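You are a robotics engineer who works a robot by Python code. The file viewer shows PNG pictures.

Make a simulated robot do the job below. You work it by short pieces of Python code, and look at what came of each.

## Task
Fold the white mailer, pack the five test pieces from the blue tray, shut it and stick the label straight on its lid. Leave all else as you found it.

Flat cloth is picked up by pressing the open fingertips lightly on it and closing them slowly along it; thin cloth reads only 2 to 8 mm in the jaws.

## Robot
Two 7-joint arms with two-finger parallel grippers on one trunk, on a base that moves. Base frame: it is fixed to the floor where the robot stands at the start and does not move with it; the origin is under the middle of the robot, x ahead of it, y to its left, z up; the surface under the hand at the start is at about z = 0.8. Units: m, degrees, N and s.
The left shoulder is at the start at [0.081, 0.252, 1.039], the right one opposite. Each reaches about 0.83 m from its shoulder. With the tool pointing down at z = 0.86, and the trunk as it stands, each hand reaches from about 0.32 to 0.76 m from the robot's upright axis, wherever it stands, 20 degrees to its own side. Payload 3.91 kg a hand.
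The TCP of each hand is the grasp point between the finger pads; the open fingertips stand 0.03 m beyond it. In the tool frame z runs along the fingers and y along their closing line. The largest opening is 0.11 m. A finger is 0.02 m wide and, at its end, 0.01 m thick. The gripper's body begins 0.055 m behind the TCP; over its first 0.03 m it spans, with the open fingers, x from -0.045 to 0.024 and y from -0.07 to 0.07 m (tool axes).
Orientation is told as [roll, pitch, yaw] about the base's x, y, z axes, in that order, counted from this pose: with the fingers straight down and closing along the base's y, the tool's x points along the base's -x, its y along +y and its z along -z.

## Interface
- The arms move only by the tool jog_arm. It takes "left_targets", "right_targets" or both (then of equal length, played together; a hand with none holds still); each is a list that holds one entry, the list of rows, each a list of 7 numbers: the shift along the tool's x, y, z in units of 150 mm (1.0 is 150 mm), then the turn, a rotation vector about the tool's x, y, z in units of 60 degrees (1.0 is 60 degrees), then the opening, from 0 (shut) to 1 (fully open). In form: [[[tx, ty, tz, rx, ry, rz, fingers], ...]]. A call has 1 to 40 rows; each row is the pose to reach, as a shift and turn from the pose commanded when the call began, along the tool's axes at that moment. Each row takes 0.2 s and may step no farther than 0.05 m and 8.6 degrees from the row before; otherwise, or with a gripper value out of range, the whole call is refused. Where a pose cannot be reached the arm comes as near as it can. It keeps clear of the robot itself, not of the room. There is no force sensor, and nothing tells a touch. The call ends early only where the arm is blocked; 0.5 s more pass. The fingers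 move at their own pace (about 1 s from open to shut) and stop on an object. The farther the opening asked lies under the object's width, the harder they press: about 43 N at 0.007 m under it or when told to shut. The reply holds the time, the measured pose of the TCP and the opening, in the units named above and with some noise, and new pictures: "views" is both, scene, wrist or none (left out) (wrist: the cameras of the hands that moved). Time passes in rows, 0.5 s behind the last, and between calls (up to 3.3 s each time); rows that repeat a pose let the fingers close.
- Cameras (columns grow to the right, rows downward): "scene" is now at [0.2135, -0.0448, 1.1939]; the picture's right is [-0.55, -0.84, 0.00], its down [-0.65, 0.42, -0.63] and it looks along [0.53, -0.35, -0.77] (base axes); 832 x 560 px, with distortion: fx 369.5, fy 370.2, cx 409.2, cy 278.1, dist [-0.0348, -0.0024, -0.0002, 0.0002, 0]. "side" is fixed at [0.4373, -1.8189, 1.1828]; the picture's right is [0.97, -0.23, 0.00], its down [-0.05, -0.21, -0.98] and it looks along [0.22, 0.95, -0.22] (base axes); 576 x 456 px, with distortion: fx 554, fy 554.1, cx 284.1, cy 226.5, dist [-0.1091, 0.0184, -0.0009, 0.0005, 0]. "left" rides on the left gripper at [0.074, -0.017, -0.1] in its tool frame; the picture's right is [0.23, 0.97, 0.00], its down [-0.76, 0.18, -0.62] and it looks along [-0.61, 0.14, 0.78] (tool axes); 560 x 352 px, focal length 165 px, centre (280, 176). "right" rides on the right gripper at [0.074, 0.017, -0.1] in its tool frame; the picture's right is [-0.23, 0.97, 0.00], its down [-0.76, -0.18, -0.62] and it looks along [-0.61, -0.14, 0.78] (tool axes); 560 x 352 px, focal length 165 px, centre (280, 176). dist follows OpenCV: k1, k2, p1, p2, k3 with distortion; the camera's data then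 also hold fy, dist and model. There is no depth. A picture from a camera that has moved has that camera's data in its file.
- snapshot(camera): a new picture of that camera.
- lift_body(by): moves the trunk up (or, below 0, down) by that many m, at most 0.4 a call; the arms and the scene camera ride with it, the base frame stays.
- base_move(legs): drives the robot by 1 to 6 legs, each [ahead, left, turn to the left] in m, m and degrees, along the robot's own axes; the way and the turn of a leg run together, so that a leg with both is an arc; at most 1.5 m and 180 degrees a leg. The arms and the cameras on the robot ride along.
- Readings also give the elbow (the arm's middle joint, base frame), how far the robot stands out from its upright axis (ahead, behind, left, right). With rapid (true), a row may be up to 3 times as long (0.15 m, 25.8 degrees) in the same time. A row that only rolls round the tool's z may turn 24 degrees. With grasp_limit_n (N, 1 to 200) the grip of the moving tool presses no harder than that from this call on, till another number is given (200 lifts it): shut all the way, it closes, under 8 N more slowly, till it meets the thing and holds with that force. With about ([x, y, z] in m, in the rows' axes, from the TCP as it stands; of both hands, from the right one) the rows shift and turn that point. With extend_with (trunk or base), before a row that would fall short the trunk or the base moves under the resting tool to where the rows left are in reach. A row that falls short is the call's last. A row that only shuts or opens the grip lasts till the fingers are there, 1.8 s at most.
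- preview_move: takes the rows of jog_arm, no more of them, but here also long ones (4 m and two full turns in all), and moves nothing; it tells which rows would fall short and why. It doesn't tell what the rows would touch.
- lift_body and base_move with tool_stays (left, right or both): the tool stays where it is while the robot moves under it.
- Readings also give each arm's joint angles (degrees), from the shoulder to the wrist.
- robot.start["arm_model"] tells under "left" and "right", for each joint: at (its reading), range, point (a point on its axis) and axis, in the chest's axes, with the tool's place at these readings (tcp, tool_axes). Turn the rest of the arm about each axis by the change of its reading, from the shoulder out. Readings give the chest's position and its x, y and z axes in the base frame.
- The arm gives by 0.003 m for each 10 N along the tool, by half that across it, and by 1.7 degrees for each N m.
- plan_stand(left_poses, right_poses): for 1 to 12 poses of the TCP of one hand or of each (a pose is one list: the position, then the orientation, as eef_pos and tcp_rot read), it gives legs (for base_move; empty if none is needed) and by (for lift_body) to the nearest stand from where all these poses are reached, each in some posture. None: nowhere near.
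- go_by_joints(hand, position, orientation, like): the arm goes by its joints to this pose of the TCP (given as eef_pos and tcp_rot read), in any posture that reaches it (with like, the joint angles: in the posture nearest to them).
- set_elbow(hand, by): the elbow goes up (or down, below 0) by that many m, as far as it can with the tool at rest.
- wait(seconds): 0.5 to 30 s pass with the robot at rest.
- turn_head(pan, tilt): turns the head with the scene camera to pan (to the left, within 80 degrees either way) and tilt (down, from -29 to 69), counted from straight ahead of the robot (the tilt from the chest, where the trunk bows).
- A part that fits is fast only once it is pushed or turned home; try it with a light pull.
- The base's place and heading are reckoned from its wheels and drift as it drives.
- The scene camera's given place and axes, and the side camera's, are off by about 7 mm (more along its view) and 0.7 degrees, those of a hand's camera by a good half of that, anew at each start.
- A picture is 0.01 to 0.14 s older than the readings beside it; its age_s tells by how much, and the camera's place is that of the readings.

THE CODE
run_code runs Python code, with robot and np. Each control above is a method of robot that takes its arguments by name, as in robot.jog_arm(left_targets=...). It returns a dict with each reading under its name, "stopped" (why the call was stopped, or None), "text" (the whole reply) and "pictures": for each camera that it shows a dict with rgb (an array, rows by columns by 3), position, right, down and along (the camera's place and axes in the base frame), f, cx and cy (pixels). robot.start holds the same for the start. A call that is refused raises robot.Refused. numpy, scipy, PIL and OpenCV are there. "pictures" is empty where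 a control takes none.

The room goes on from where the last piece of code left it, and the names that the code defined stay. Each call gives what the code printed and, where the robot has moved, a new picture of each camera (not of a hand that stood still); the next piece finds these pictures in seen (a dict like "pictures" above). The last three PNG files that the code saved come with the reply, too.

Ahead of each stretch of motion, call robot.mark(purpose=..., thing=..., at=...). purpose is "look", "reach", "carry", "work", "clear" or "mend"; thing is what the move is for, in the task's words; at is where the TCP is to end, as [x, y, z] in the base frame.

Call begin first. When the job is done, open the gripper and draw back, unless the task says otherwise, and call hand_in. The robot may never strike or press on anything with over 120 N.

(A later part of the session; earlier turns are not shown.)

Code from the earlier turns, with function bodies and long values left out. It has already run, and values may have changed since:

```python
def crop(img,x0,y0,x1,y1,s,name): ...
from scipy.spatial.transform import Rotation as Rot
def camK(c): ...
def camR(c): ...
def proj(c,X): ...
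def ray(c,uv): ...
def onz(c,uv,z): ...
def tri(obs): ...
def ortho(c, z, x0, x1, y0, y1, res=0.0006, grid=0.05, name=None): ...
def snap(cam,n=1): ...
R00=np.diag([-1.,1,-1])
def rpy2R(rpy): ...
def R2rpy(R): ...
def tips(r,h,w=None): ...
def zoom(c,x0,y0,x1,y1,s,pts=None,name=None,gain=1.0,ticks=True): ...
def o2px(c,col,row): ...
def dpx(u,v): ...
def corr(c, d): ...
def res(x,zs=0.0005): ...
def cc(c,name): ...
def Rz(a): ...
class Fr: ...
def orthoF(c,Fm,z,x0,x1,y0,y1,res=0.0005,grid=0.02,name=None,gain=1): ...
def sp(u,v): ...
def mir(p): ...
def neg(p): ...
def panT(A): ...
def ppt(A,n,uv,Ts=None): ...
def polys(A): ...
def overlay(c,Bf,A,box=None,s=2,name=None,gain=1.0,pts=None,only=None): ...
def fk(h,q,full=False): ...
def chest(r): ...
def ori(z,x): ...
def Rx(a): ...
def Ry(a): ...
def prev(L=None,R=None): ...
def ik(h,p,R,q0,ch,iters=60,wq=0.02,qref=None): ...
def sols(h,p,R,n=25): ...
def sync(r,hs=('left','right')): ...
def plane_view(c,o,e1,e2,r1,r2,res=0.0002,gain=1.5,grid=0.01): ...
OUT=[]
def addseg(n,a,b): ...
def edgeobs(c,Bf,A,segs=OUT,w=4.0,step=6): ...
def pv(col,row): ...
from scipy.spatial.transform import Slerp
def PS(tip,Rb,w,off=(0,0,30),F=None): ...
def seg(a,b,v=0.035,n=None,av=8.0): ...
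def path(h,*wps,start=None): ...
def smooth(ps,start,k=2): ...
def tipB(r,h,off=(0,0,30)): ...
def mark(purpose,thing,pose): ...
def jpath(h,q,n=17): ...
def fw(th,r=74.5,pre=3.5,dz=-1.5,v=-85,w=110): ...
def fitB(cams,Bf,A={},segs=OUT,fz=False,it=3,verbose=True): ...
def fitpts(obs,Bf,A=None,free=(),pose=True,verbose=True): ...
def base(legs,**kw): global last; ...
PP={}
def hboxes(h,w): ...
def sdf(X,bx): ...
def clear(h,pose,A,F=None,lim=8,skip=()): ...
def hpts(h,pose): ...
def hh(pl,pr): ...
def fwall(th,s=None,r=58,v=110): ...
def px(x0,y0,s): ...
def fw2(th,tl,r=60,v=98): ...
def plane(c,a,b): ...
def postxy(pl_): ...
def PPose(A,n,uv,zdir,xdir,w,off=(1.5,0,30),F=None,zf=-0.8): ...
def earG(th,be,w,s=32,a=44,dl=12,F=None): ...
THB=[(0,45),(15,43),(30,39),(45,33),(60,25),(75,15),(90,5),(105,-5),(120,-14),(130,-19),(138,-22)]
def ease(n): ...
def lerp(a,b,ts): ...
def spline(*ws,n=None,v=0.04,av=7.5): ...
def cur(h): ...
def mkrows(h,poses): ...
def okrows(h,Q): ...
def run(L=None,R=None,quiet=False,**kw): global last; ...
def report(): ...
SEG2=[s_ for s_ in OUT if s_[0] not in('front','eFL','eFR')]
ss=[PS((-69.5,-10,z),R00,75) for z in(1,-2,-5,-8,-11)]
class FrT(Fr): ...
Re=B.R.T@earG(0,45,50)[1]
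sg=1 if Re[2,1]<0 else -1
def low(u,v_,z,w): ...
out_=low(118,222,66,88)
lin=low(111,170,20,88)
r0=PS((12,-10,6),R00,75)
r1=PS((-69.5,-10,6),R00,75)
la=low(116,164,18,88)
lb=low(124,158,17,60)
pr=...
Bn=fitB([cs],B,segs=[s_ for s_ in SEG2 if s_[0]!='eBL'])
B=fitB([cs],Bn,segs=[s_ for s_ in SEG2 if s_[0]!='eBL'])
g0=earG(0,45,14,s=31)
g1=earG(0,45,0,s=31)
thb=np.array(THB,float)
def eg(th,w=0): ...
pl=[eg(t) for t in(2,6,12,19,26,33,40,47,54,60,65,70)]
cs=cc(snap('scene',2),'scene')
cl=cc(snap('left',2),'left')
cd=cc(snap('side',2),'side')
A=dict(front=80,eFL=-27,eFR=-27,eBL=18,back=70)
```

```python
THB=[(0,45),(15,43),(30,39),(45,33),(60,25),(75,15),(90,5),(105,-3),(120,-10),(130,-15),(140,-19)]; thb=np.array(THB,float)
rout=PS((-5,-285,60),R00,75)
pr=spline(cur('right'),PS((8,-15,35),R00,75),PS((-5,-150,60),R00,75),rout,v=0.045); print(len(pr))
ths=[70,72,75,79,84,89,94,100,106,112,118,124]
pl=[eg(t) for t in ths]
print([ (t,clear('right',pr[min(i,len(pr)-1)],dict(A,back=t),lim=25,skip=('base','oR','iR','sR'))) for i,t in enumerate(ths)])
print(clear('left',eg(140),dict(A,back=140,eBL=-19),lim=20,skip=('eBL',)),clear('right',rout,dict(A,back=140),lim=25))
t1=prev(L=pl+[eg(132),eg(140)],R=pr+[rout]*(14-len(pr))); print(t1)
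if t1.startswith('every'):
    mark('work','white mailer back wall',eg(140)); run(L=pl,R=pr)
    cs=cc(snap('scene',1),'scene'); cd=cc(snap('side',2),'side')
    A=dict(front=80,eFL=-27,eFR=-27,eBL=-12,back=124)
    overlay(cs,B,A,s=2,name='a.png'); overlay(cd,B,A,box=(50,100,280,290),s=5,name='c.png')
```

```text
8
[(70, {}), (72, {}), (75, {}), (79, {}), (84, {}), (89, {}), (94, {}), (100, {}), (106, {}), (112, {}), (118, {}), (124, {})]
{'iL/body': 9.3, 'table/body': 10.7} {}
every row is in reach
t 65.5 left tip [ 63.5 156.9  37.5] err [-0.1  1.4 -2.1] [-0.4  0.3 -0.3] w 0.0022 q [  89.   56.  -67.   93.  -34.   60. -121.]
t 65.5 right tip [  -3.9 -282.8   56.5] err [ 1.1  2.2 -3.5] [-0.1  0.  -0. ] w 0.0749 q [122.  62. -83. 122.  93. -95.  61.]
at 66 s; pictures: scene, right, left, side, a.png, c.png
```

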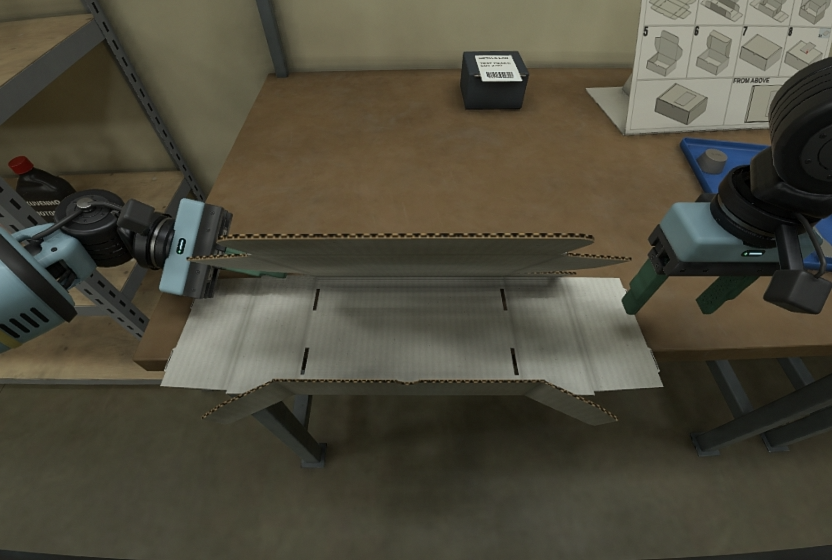

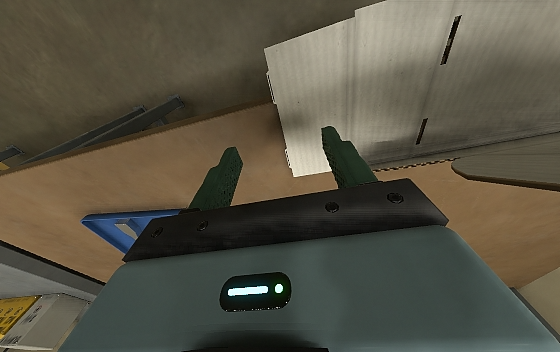

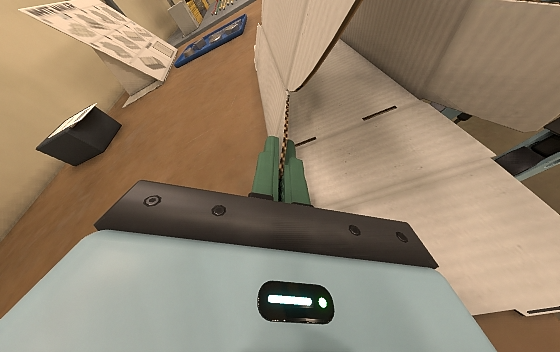

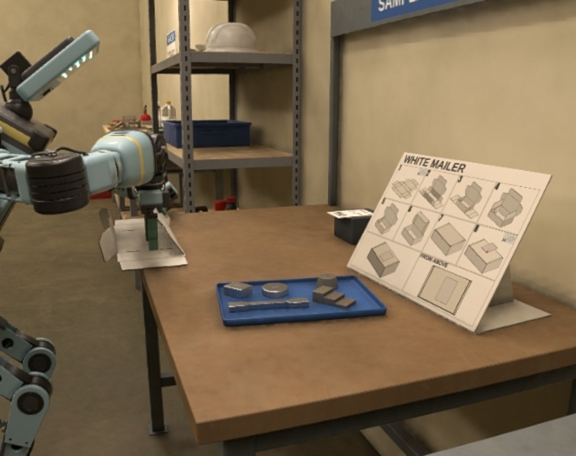

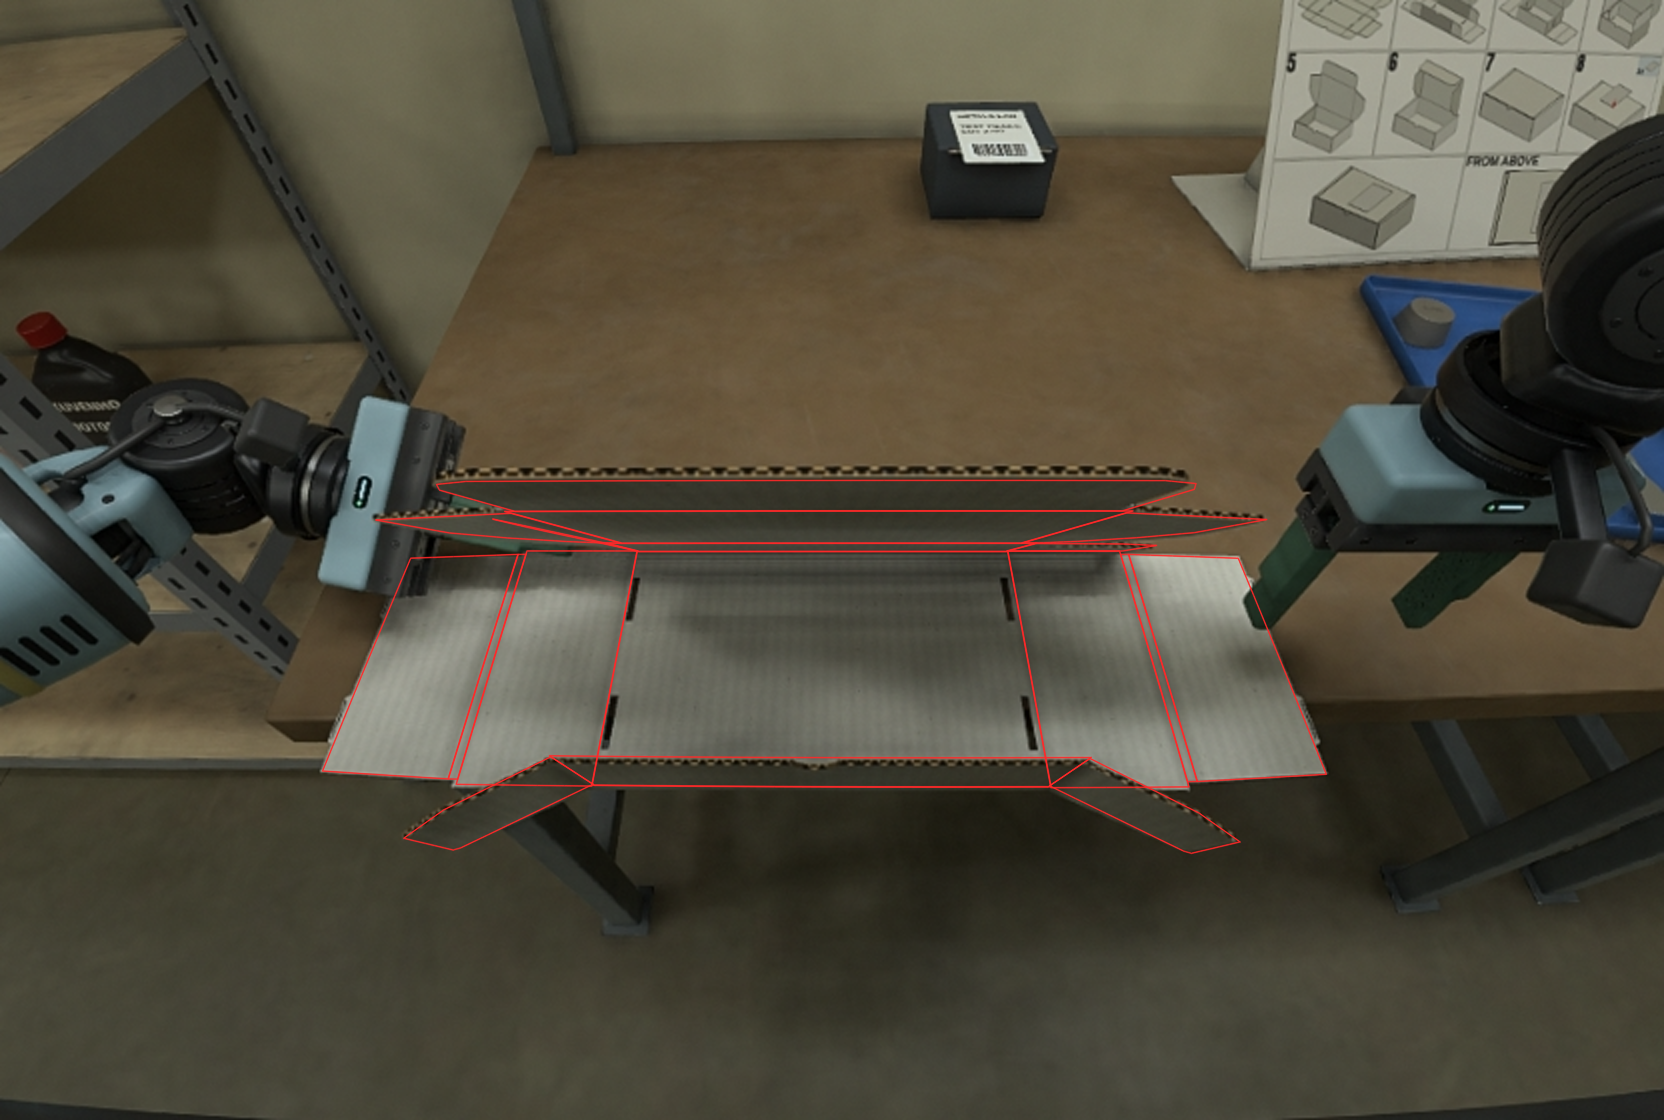

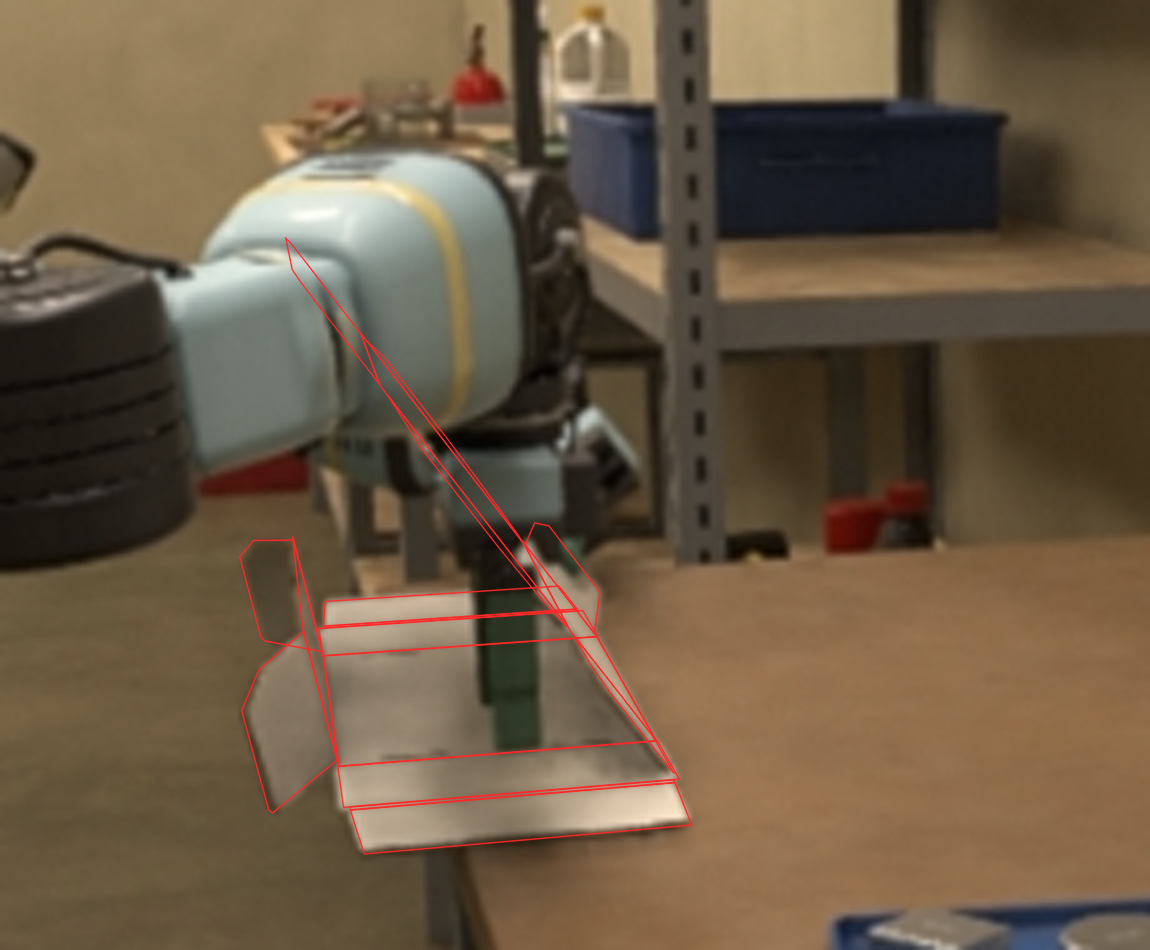

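```python
THB+=[(143,-20)]; thb=np.array(THB,float)
run(L=[eg(t) for t in(129,134,138,141,142,142)])
cs=cc(snap('scene',1),'scene'); overlay(cs,B,dict(A,back=142,eBL=-20),box=(100,150,700,480),s=2,name='a.png')
def eg2(th,w=0): return earG(th,np.interp(th,[73,100,120,142],[2,-2,-10,-20]),w,s=31)
ths=[136,129,122,115,108,101,94,87,81,76,74]
pl=[eg2(t) for t in ths]
hold=PS((5,-60,-6),R00,75); a=PS((5,-60,14),R00,75)
pr=[cur('right')]*6+spline(cur('right'),PS((-5,-150,55),R00,75),PS((3,-70,32),R00,75),a,v=0.04)+lerp(a,hold,[.45,.8,1])
print([clear('right',p,dict(A,back=ths[min(i,10)]),lim=15,skip=('base','oR','iR','sR')) for i,p in enumerate(pr)][4:12])
mark('work','white mailer back wall',pl[-1]); run(L=pl,R=pr)
```

```text
t 66.8 left tip [ 54.2 155.1  36. ] err [-0.6  1.   0.8] [-0.3  0.9  0. ] w 0.002 q [  91.   58.  -67.   98.  -42.   58. -132.]
t 66.8 right tip [  -4.1 -283.1   56.5] err [ 0.9  2.  -3.5] [-0.1  0.  -0. ] w 0.0749 q [123.  62. -83. 122.  93. -96.  61.]
[{}, {}, {}, {}, {}, {}, {}, {}]
t 70.9 left tip [ 93.  156.5  40.8] err [-0.1  0.3 -0.4] [-0.5  0.1  0.1] w 0.0022 q [ 96.  54. -77.  85. -22.  60. -79.]
t 70.9 right tip [  3.2 -59.5   0.4] err [-1.9  0.6  6.4] [-0.1 -0.1 -0. ] w 0.0749 q [119.  24. -89. 110.  86. -91.  86.]
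at 71 s; pictures: scene, right, left, side, a.png
```

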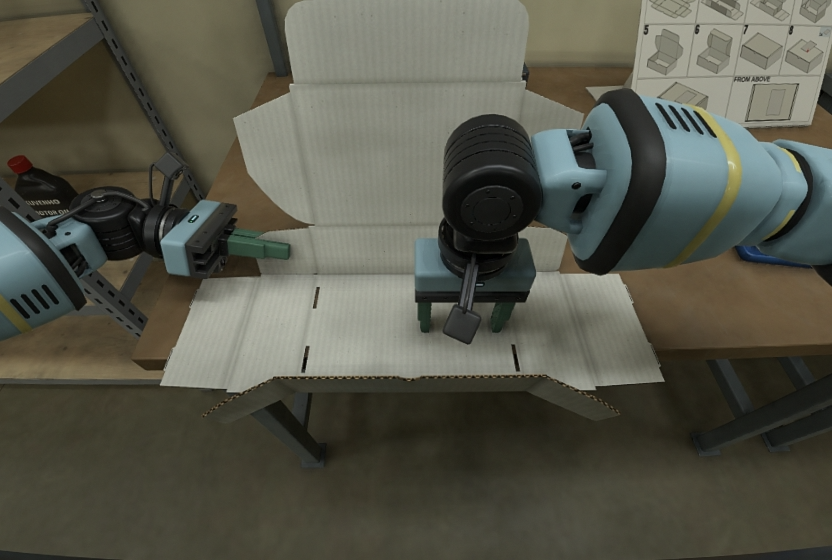

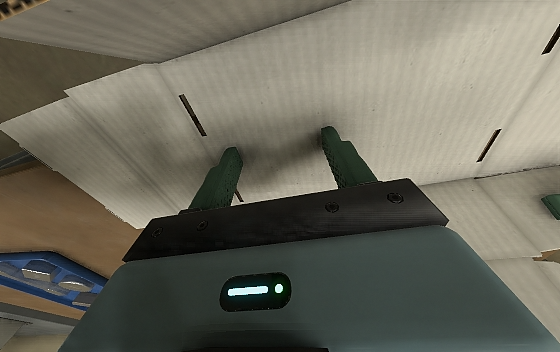

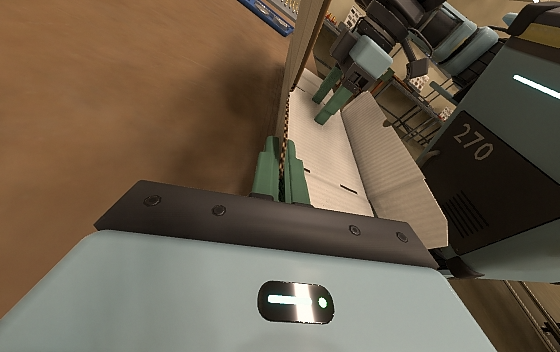

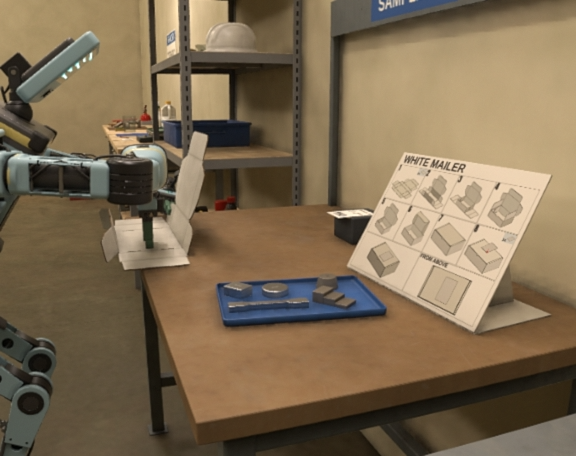

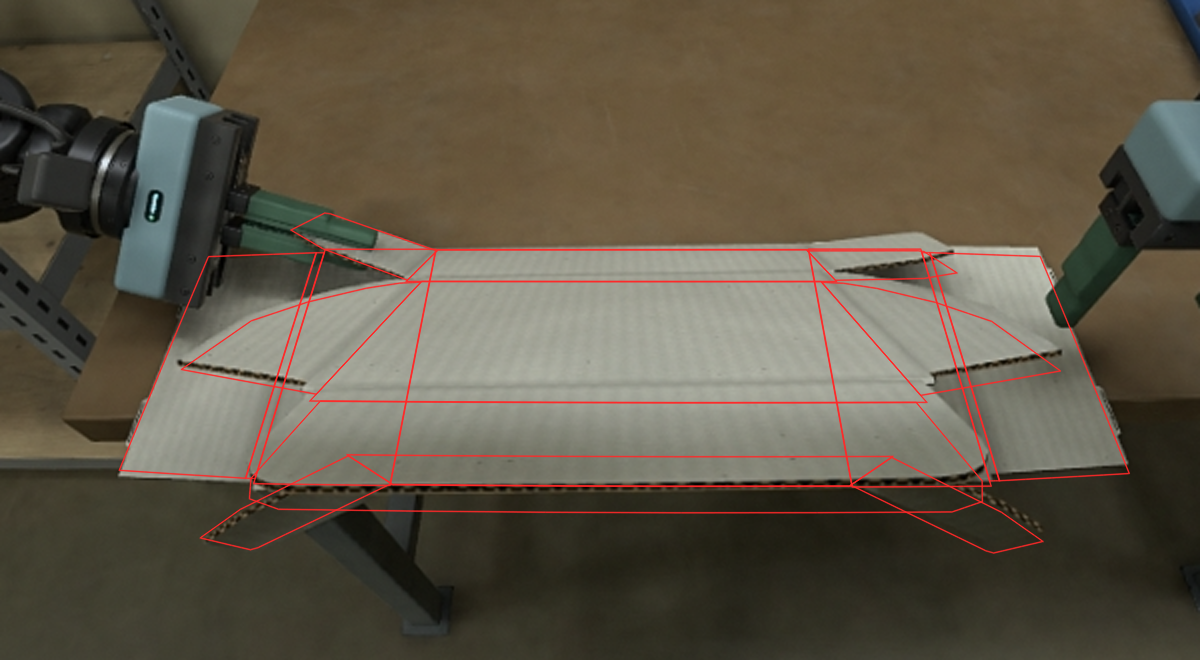

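```python
cs=cc(snap('scene',3),'scene'); cd=cc(snap('side',3),'side')
SEGI=[s_ for s_ in OUT if s_[0] in('iL','iR')]
B=fitB([cs],B,segs=SEGI)
A=dict(front=80,eFL=-27,eFR=-27,eBL=2,back=74)
overlay(cs,B,A,box=(100,0,700,440),s=2,name='a.png'); overlay(cd,B,A,box=(80,100,310,290),s=5,name='c.png')
def touch(h,A,n,uv,Rb,w,gap=2.0,off=(1.5,0,30),parts=('tip+','tip-','fin+','fin-'),side=-1):
    """hand at orientation Rb, tip over uv of panel n, backed off along the panel's outer normal till it just touches"""
    R,t=panT(A)[n]; c=(R@np.array([*uv,0])/1000+t)*1000; nr=R[:,2]*side
    X=B.w(ppt(A,n,PP[n])); hb=hboxes(h,w)
    def dist(d):
        p=PS(c+nr*d,Rb,w,off=off); Y=(X-p[0])@p[1]*1000
        return min(sdf(Y,hb[k]).min() for k in parts)
    d=90.
    while d>-30:
        e=dist(d)-gap
        if e<0.1: break
        d-=max(e*0.9,0.1)
    return PS(c+nr*d,Rb,w,off=off)
def oslerp(keys,x):
    xs=[k[0] for k in keys]; return Slerp(xs,Rot.from_matrix([k[1] for k in keys]))(np.clip(x,xs[0],xs[-1])).as_matrix()
def sori(s,x): return ori(-np.array(s,float),x)
KB=[(0,sori((0.25,0.8,0.55),(0.2,-0.55,0.8))),(45,sori((-0.05,0.68,0.73),(0.5,-0.6,0.6))),(90,sori((-0.35,0.4,0.85),(0.8,-0.35,0.5))),(150,sori((-0.42,0.15,0.9),(0.9,-0.1,0.43)))]
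def earB_(be,th=74): return touch('left',{'back':th,'eBL':be},'eBL',(81.5+27,125+55),oslerp(KB,be),0)
BES=[0,12,26,40,54,68,82,96,110,123,135,144,150]
rod=[earB_(b) for b in BES]
for b,p in zip(BES,rod): print(b,(B.l(p[0]+p[1][:,2]*.03)*1000).round(),clear('left',p,dict(A,eBL=b),lim=14),hh(p,cur('right')))
```

```text
n [34] rms 0.54 shift [2. 0. 0.] turn 0.63
0 [102. 181.  21.] {'eBL/tip+': 3.6, 'eBL/fin+': 2.0, 'eBL/tip-': 13.3, 'table/tip-': 13.0} 191.9
12 [ 89. 182.  25.] {'eBL/tip+': 2.0, 'eBL/fin+': 2.2, 'eBL/tip-': 11.4} 187.0
26 [ 76. 181.  29.] {'eBL/tip+': 2.0, 'eBL/fin+': 4.2, 'eBL/tip-': 11.0} 180.2
40 [ 63. 176.  32.] {'eBL/tip+': 2.0, 'eBL/fin+': 5.9, 'eBL/tip-': 10.8} 171.5
54 [ 52. 168.  35.] {'eBL/tip+': 2.0, 'eBL/fin+': 7.1, 'eBL/tip-': 10.6} 161.1
68 [ 44. 158.  38.] {'eBL/tip+': 2.0, 'eBL/fin+': 8.2, 'eBL/tip-': 10.4} 149.5
82 [ 37. 146.  40.] {'eBL/tip+': 2.0, 'eBL/fin+': 9.1, 'eBL/tip-': 10.2} 126.1
96 [ 34. 133.  41.] {'eBL/tip+': 2.0, 'eBL/fin+': 10.8, 'eBL/tip-': 9.8} 102.7
110 [ 34. 118.  41.] {'eBL/tip+': 2.1, 'eBL/fin+': 12.4, 'eBL/tip-': 7.8} 82.2
123 [ 37. 106.  40.] {'eBL/tip+': 2.0, 'eBL/tip-': 7.0} 64.6
135 [42. 95. 39.] {'eBL/tip+': 2.1, 'eBL/tip-': 6.7} 49.7
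144 [47. 88. 37.] {'eBL/tip+': 2.1, 'eBL/tip-': 5.9} 39.1
150 [51. 83. 36.] {'eBL/tip+': 2.1, 'eBL/tip-': 5.2} 32.7
at 71 s; pictures: a.png, c.png
```

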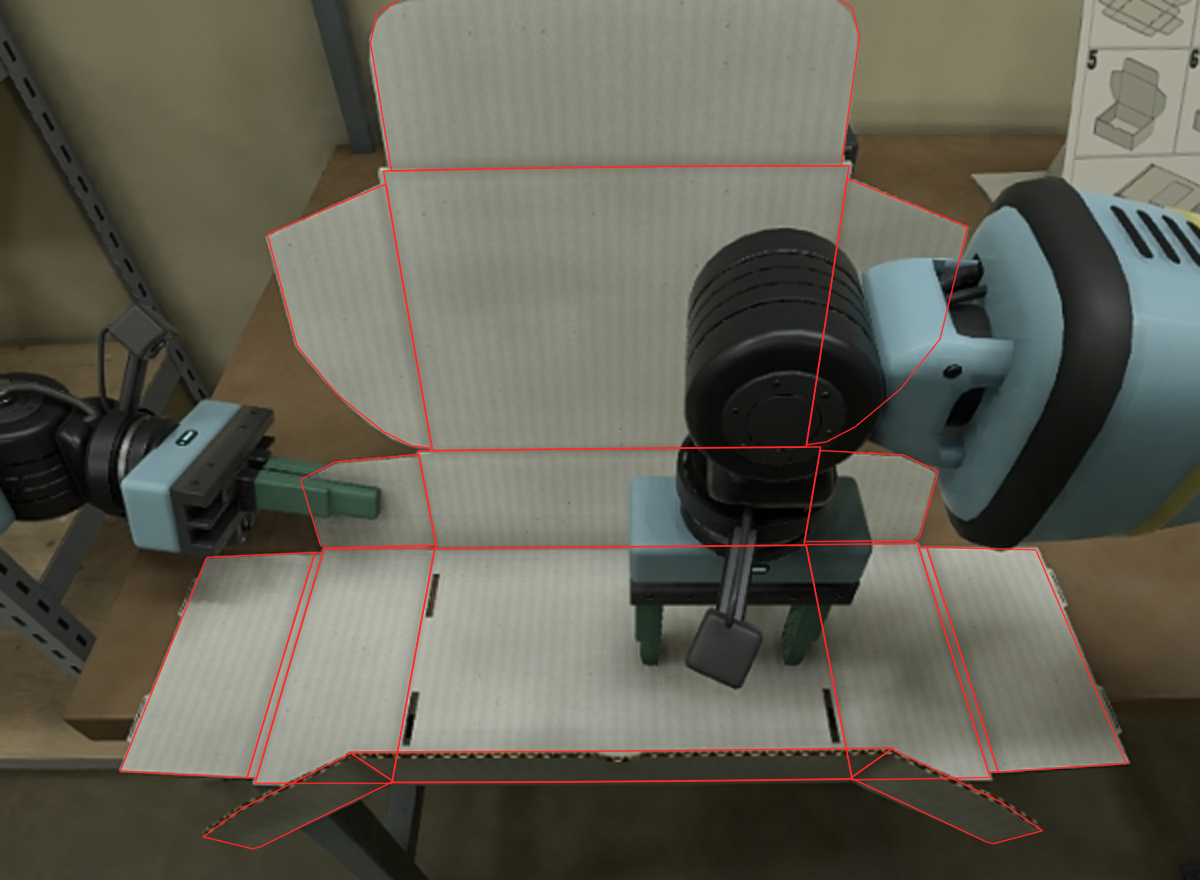

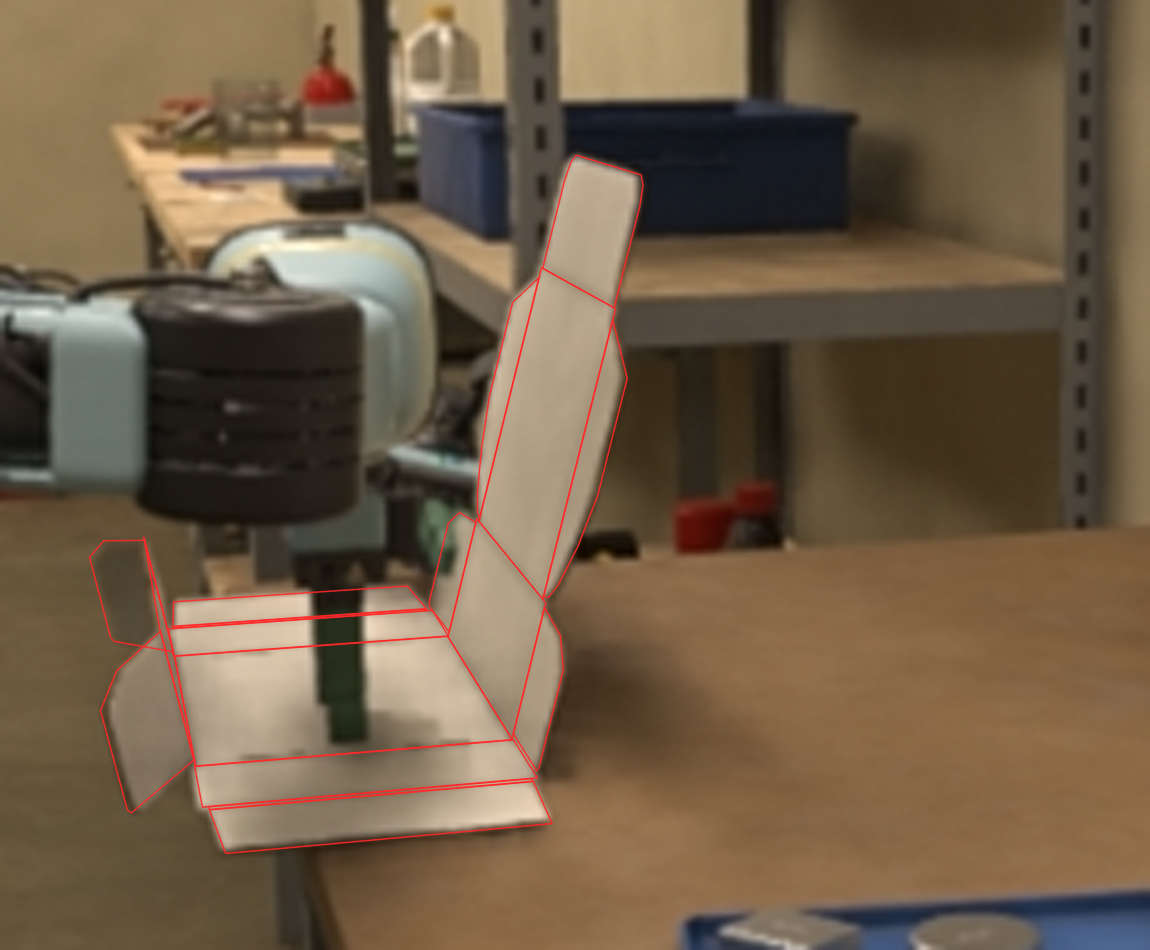

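```python
o1=earG(74,2,16,s=33); o2=earG(74,2,16,s=70); o3=earG(74,2,10,s=94)
R0_=KB[0][1]; Rm=Slerp([0,1],Rot.from_matrix([B.R.T@o3[1],R0_]))(0.6).as_matrix()
w1=PS((120,214,34),Rm,0); w2=PS((116,190,24),R0_,0)
pl=[o1,o2,o3]+spline(o3,w1,w2,rod[0],v=0.022)
print([clear('left',p,dict(A,eBL=-10),lim=5) for p in pl[2:]])
sw=spline(*rod,v=0.013); print(len(pl),len(sw))
t1=prev(L=pl+sw); print(t1)
if t1.startswith('every'):
    mark('reach','white mailer left back ear',rod[0]); run(L=pl,quiet=True)
    mark('work','white mailer left back ear',rod[-1]); run(L=sw)
    cs=cc(snap('scene',2),'scene'); cr=cc(snap('right',2),'right'); cd=cc(snap('side',2),'side')
    A['eBL']=150
    overlay(cs,B,A,box=(200,100,600,400),s=3,name='a.png'); overlay(cd,B,A,box=(80,100,310,290),s=5,name='c.png')
```

```text
[{}, {}, {}, {'eBL/tip+': 4.3}, {'eBL/tip+': 3.8}, {'eBL/tip+': -3.7, 'eBL/fin+': -2.6, 'eBL/tip-': 2.1, 'eBL/fin-': 2.5}]
8 15
every row is in reach
t 77.0 left tip [52.4 83.6 32.7] err [ 1.1 -0.  -2.9] [0.4 0.3 0.2] w 0.0 q [ 133.   35. -103.  123. -113.   71.   86.]
t 77.0 right tip [  0.1 -60.4   2.2] err [-2.4 -0.4  8.2] [-0.  -0.2  0.3] w 0.0751 q [120.  24. -89. 109.  86. -90.  86.]
at 77 s; pictures: scene, left, side, a.png, c.png
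```

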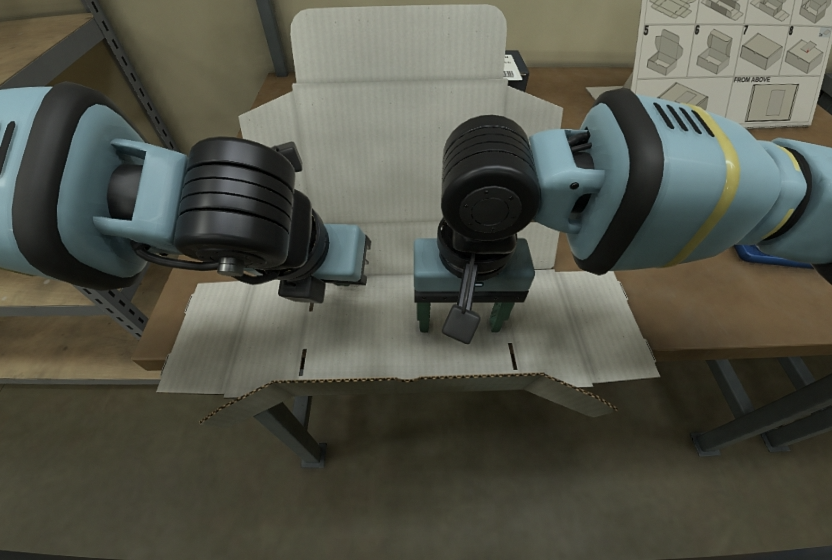

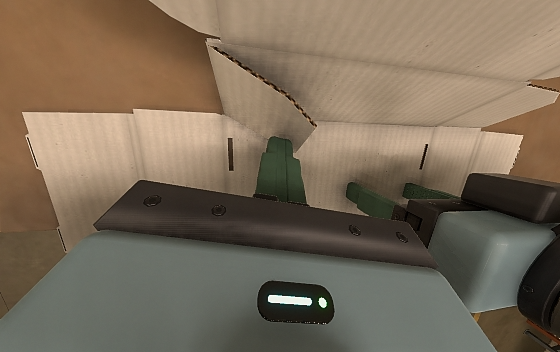

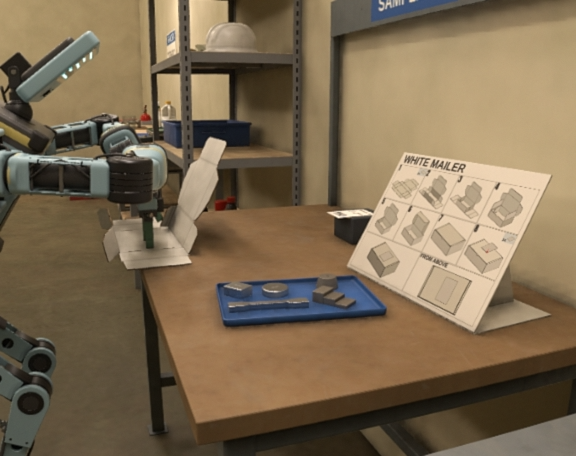

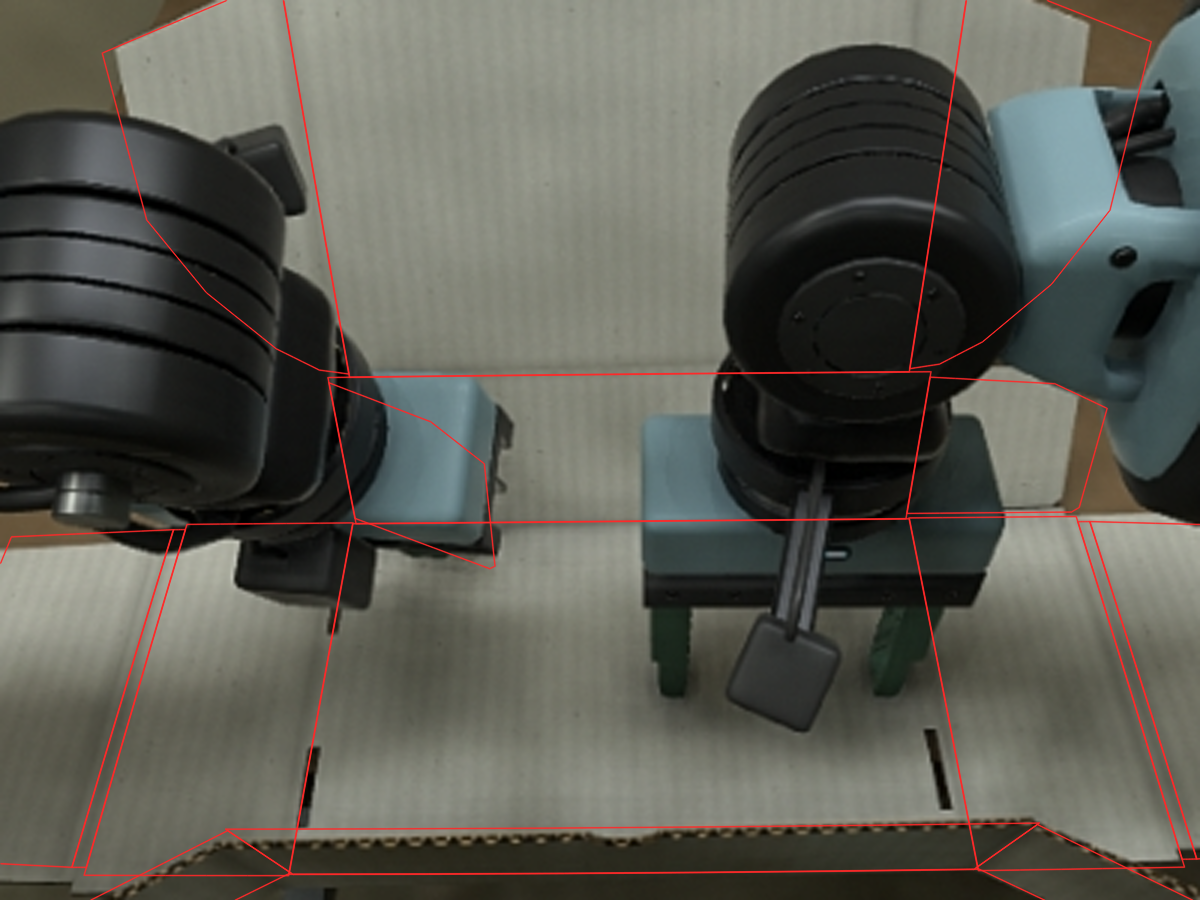

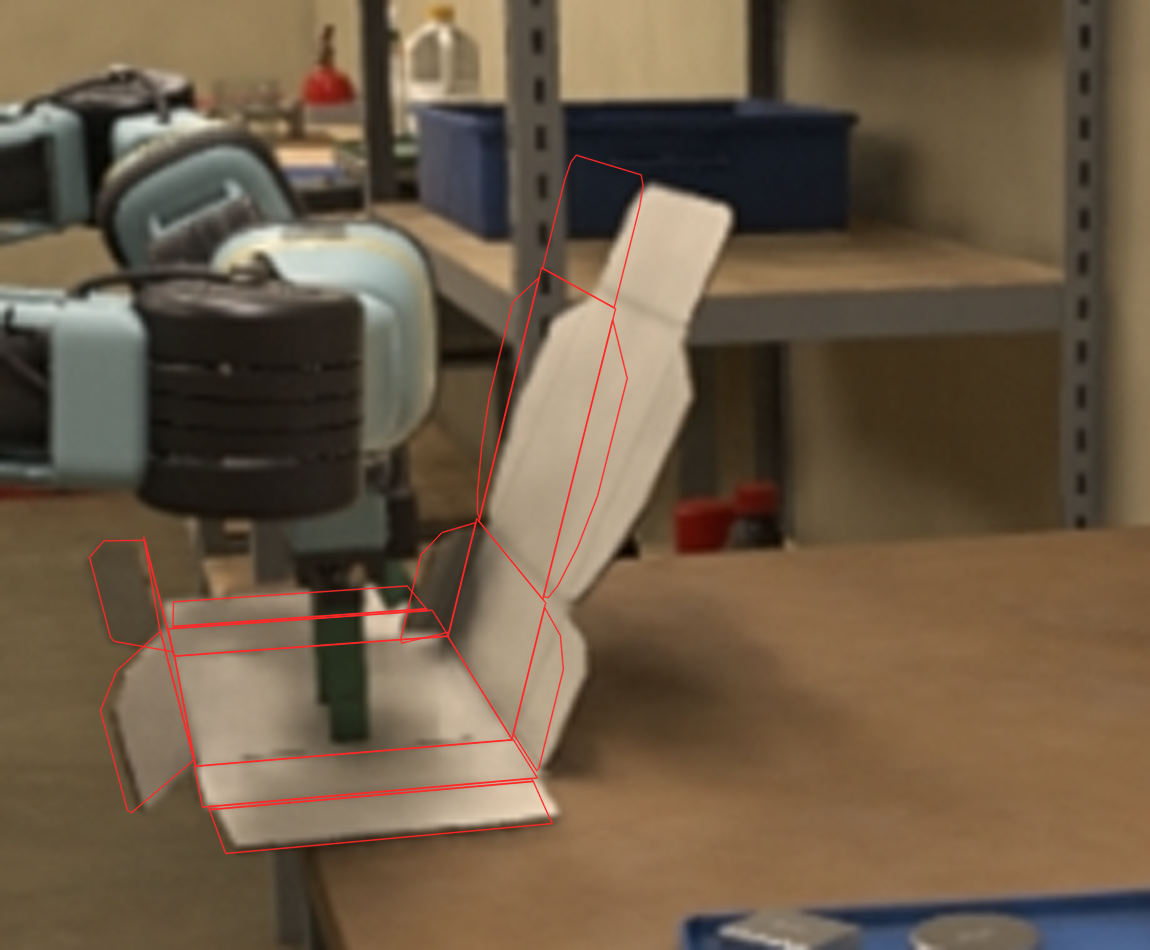

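```python
cl=cc(snap('left',2),'left')
B=fitB([cs],B,segs=SEGI); B=fitB([cs],B,segs=SEGI)
_,A=fitpts([(cl,'eBL',(154,125),(208,43)),(cl,'eBL',(150.5,178),(292,100)),(cl,'eBL',(138.5,203),(316,126)),(cl,'back',(156.5,-125),(526,82))],B,dict(A,back=64,eBL=140),free=('back','eBL'),pose=False)
overlay(cl,B,A,box=(0,0,560,240),s=3,name='b.png'); overlay(cd,B,A,box=(80,100,310,290),s=5,name='c.png')
```

```text
n [23] rms 0.91 shift [-0.9  2.6  0. ] turn 1.39
n [23] rms 0.9 shift [-0. -0.  0.] turn 0.01
res [-0.7  0.7 -3.9 -4.2  0.1  0.4  1.4 -0. ] shift [0. 0. 0.] turn 0.0 {'back': np.float64(63.2), 'eBL': np.float64(149.9)}
at 77 s; pictures: b.png, c.png
```

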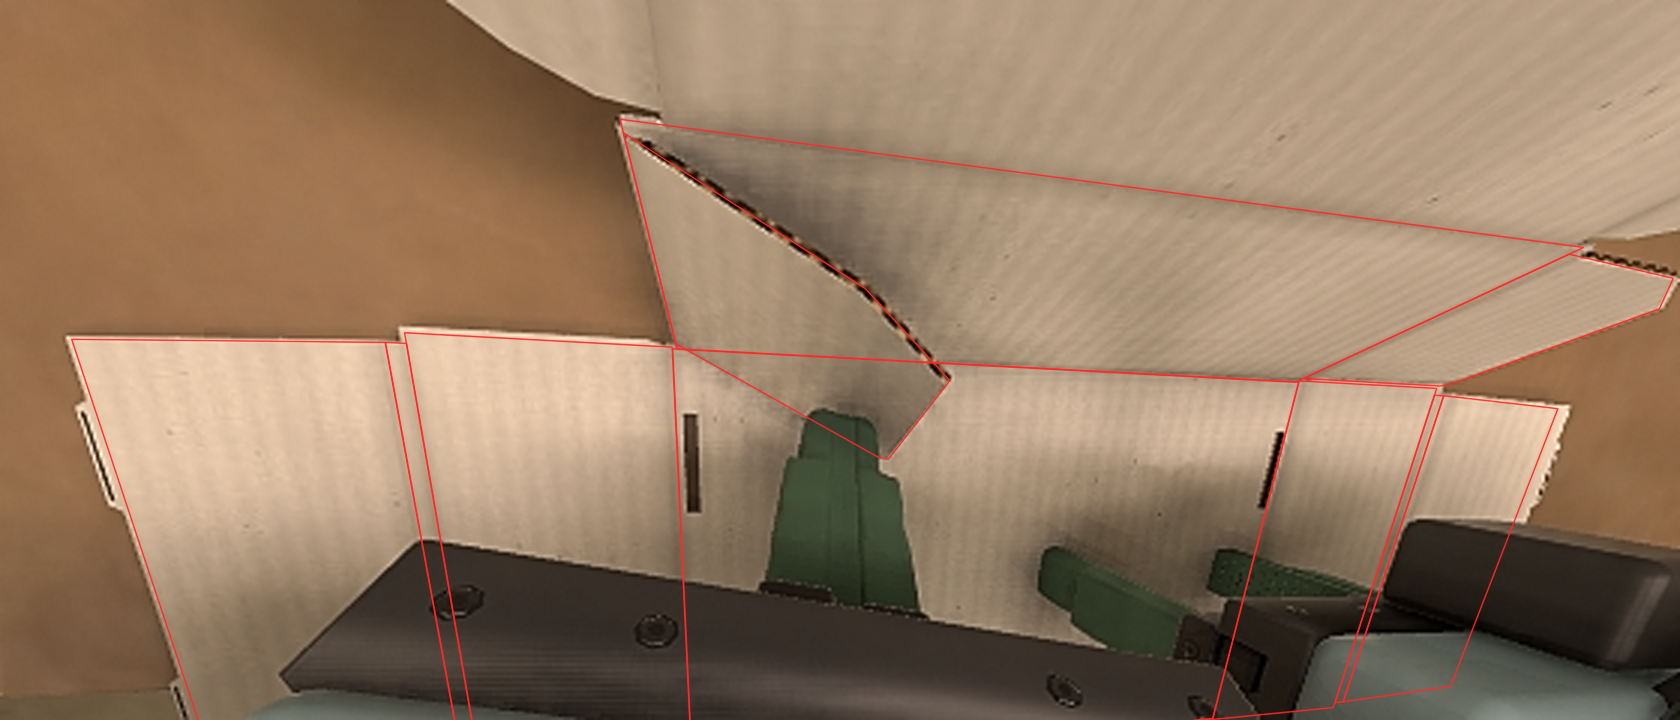

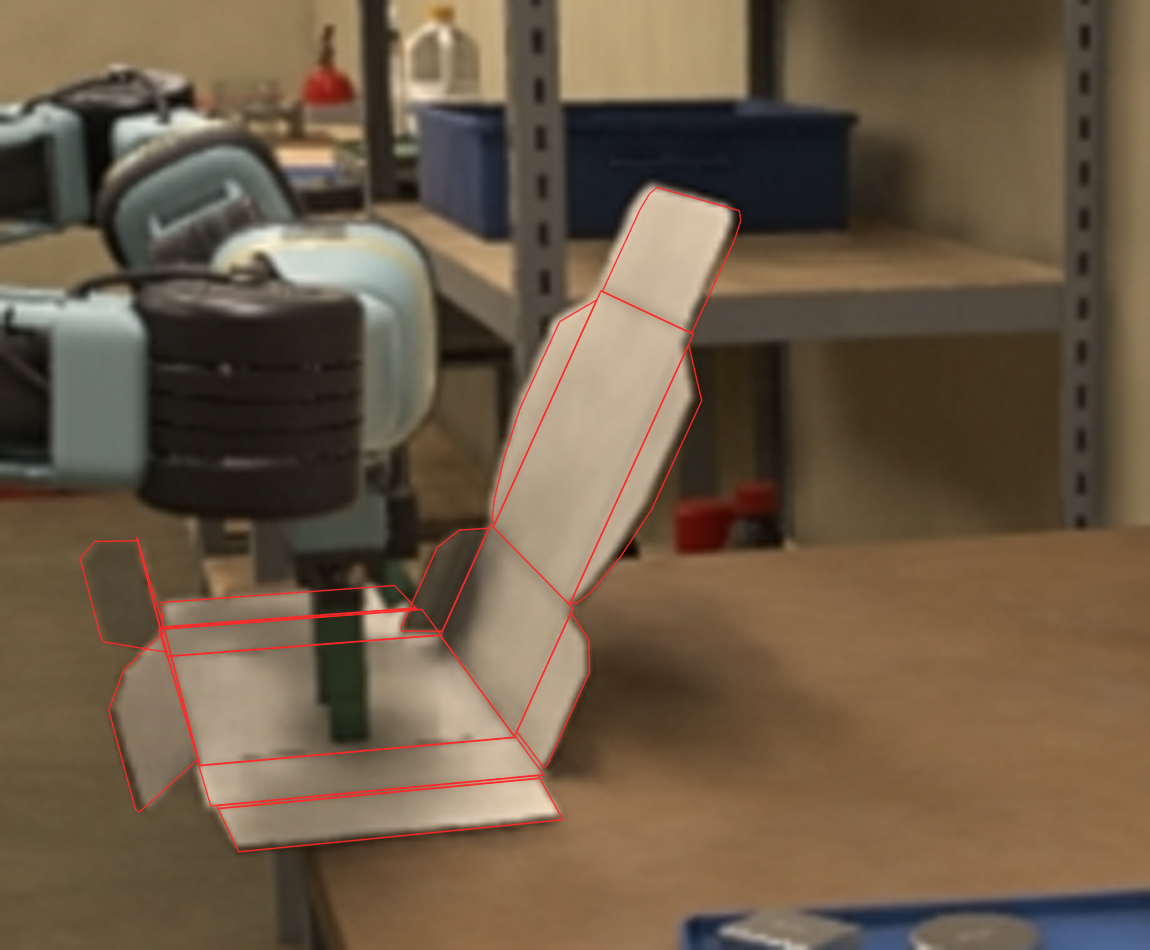

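```python
bk=[earB_(b,th) for b,th in((138,66),(120,69),(100,72),(80,73),(64,73))]
KF=[(-30,sori((-0.03,0.05,1),(1,0,0))),(90,sori((-0.03,0.15,1),(1,0,0))),(152,sori((0,0.08,1),(1,0,0)))]
def earF_(be,th): return touch('left',{'front':th,'eFL':be},'eFL',(-81.5-26,125+55),oslerp(KF,be),0)
BF=[(-29,80),(-15,84),(0,86),(15,86),(30,86),(45,85),(60,83),(75,81),(90,79),(105,77),(120,75),(133,73),(143,71),(150,70)]
rodF=[earF_(*b) for b in BF]
A.update(back=73,eBL=77)
for (b,th),p in zip(BF,rodF): print(b,(B.l(p[0]+p[1][:,2]*.03)*1000).round(),clear('left',p,dict(A,eFL=b,front=th),lim=12),hh(p,cur('right')))
tipof=lambda p: B.l(p[0]+p[1][:,2]*.03)*1000
t0=tipof(rodF[0])
w1=PS((5,200,45),sori((-0.15,0.35,0.92),(1,-0.1,0.2)),0); w2=PS((-85,228,45),sori((-0.05,0.15,1),(1,0,0)),0); w3=PS((t0[0]-22,212,32),KF[0][1],0); w4=PS((t0[0]-14,t0[1]+2,t0[2]+3),KF[0][1],0)
tr=spline(cur('left'),*bk,w1,w2,w3,w4,rodF[0],v=0.028)
print(len(tr),[clear('left',p,A,lim=5,skip=('eBL',)) for p in tr])
sw=spline(*rodF,v=0.014); print(len(sw)); print(prev(L=tr+sw))
```

```text
-29 [-134.  162.   17.] {'eFL/tip+': 10.7, 'eFL/fin+': 8.0, 'eFL/tip-': 6.2, 'eFL/fin-': 2.0} 126.6
-15 [-118.  173.   22.] {'eFL/tip+': 6.7, 'eFL/fin+': 5.2, 'eFL/tip-': 4.3, 'eFL/fin-': 2.1} 137.9
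0 [-99. 180.  25.] {'eFL/tip+': 2.8, 'eFL/fin+': 2.1, 'eFL/tip-': 2.8, 'eFL/fin-': 2.2} 138.6
15 [-86. 182.  26.] {'eFL/tip+': 3.2, 'eFL/fin+': 2.0, 'eFL/tip-': 5.8, 'eFL/fin-': 5.6} 137.0
30 [-72. 181.  27.] {'eFL/tip+': 3.7, 'eFL/fin+': 2.0, 'eFL/tip-': 8.4, 'eFL/fin-': 8.9} 133.2
45 [-59. 176.  28.] {'eFL/tip+': 3.5, 'eFL/fin+': 2.0, 'eFL/tip-': 10.8, 'eFL/fin-': 11.6} 127.1
60 [-47. 167.  31.] {'eFL/tip+': 3.4, 'eFL/fin+': 2.0} 117.9
75 [-38. 153.  33.] {'eFL/tip+': 3.2, 'eFL/fin+': 2.0} 105.3
90 [-34. 137.  36.] {'eFL/tip+': 2.1, 'eFL/fin+': 2.3, 'eFL/tip-': 11.9} 90.0
105 [-34. 124.  38.] {'eFL/tip+': 2.0, 'eFL/fin+': 2.7, 'eFL/tip-': 10.7} 75.1
120 [-37. 109.  39.] {'eFL/tip+': 2.0, 'eFL/fin+': 3.4, 'eFL/tip-': 8.7} 59.2
133 [-42.  98.  40.] {'eFL/tip+': 2.0, 'eFL/fin+': 6.2, 'eFL/tip-': 8.7} 47.0
143 [-50.  89.  39.] {'eFL/tip+': 2.1, 'eFL/fin+': 6.3, 'eFL/tip-': 5.9} 37.2
150 [-55.  84.  38.] {'eFL/tip+': 2.0, 'eFL/fin+': 8.7, 'eFL/tip-': 6.2} 33.1
20 [{}, {}, {}, {}, {}, {}, {}, {}, {}, {}, {}, {}, {}, {}, {}, {}, {}, {}, {}, {'eFL/fin-': 4.1}]
14
left hand would fall short: row 16, 17, 18, 19, 20, 21 (row 16: joint 4 at its end (1 is at the shoulder); short by 0.02 m and 2.0 degrees; another posture of the arm reaches the last pose; with extend_with the robot looks for a place from which the rows are in reach)
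at 77 s; pictures: scene, side
```

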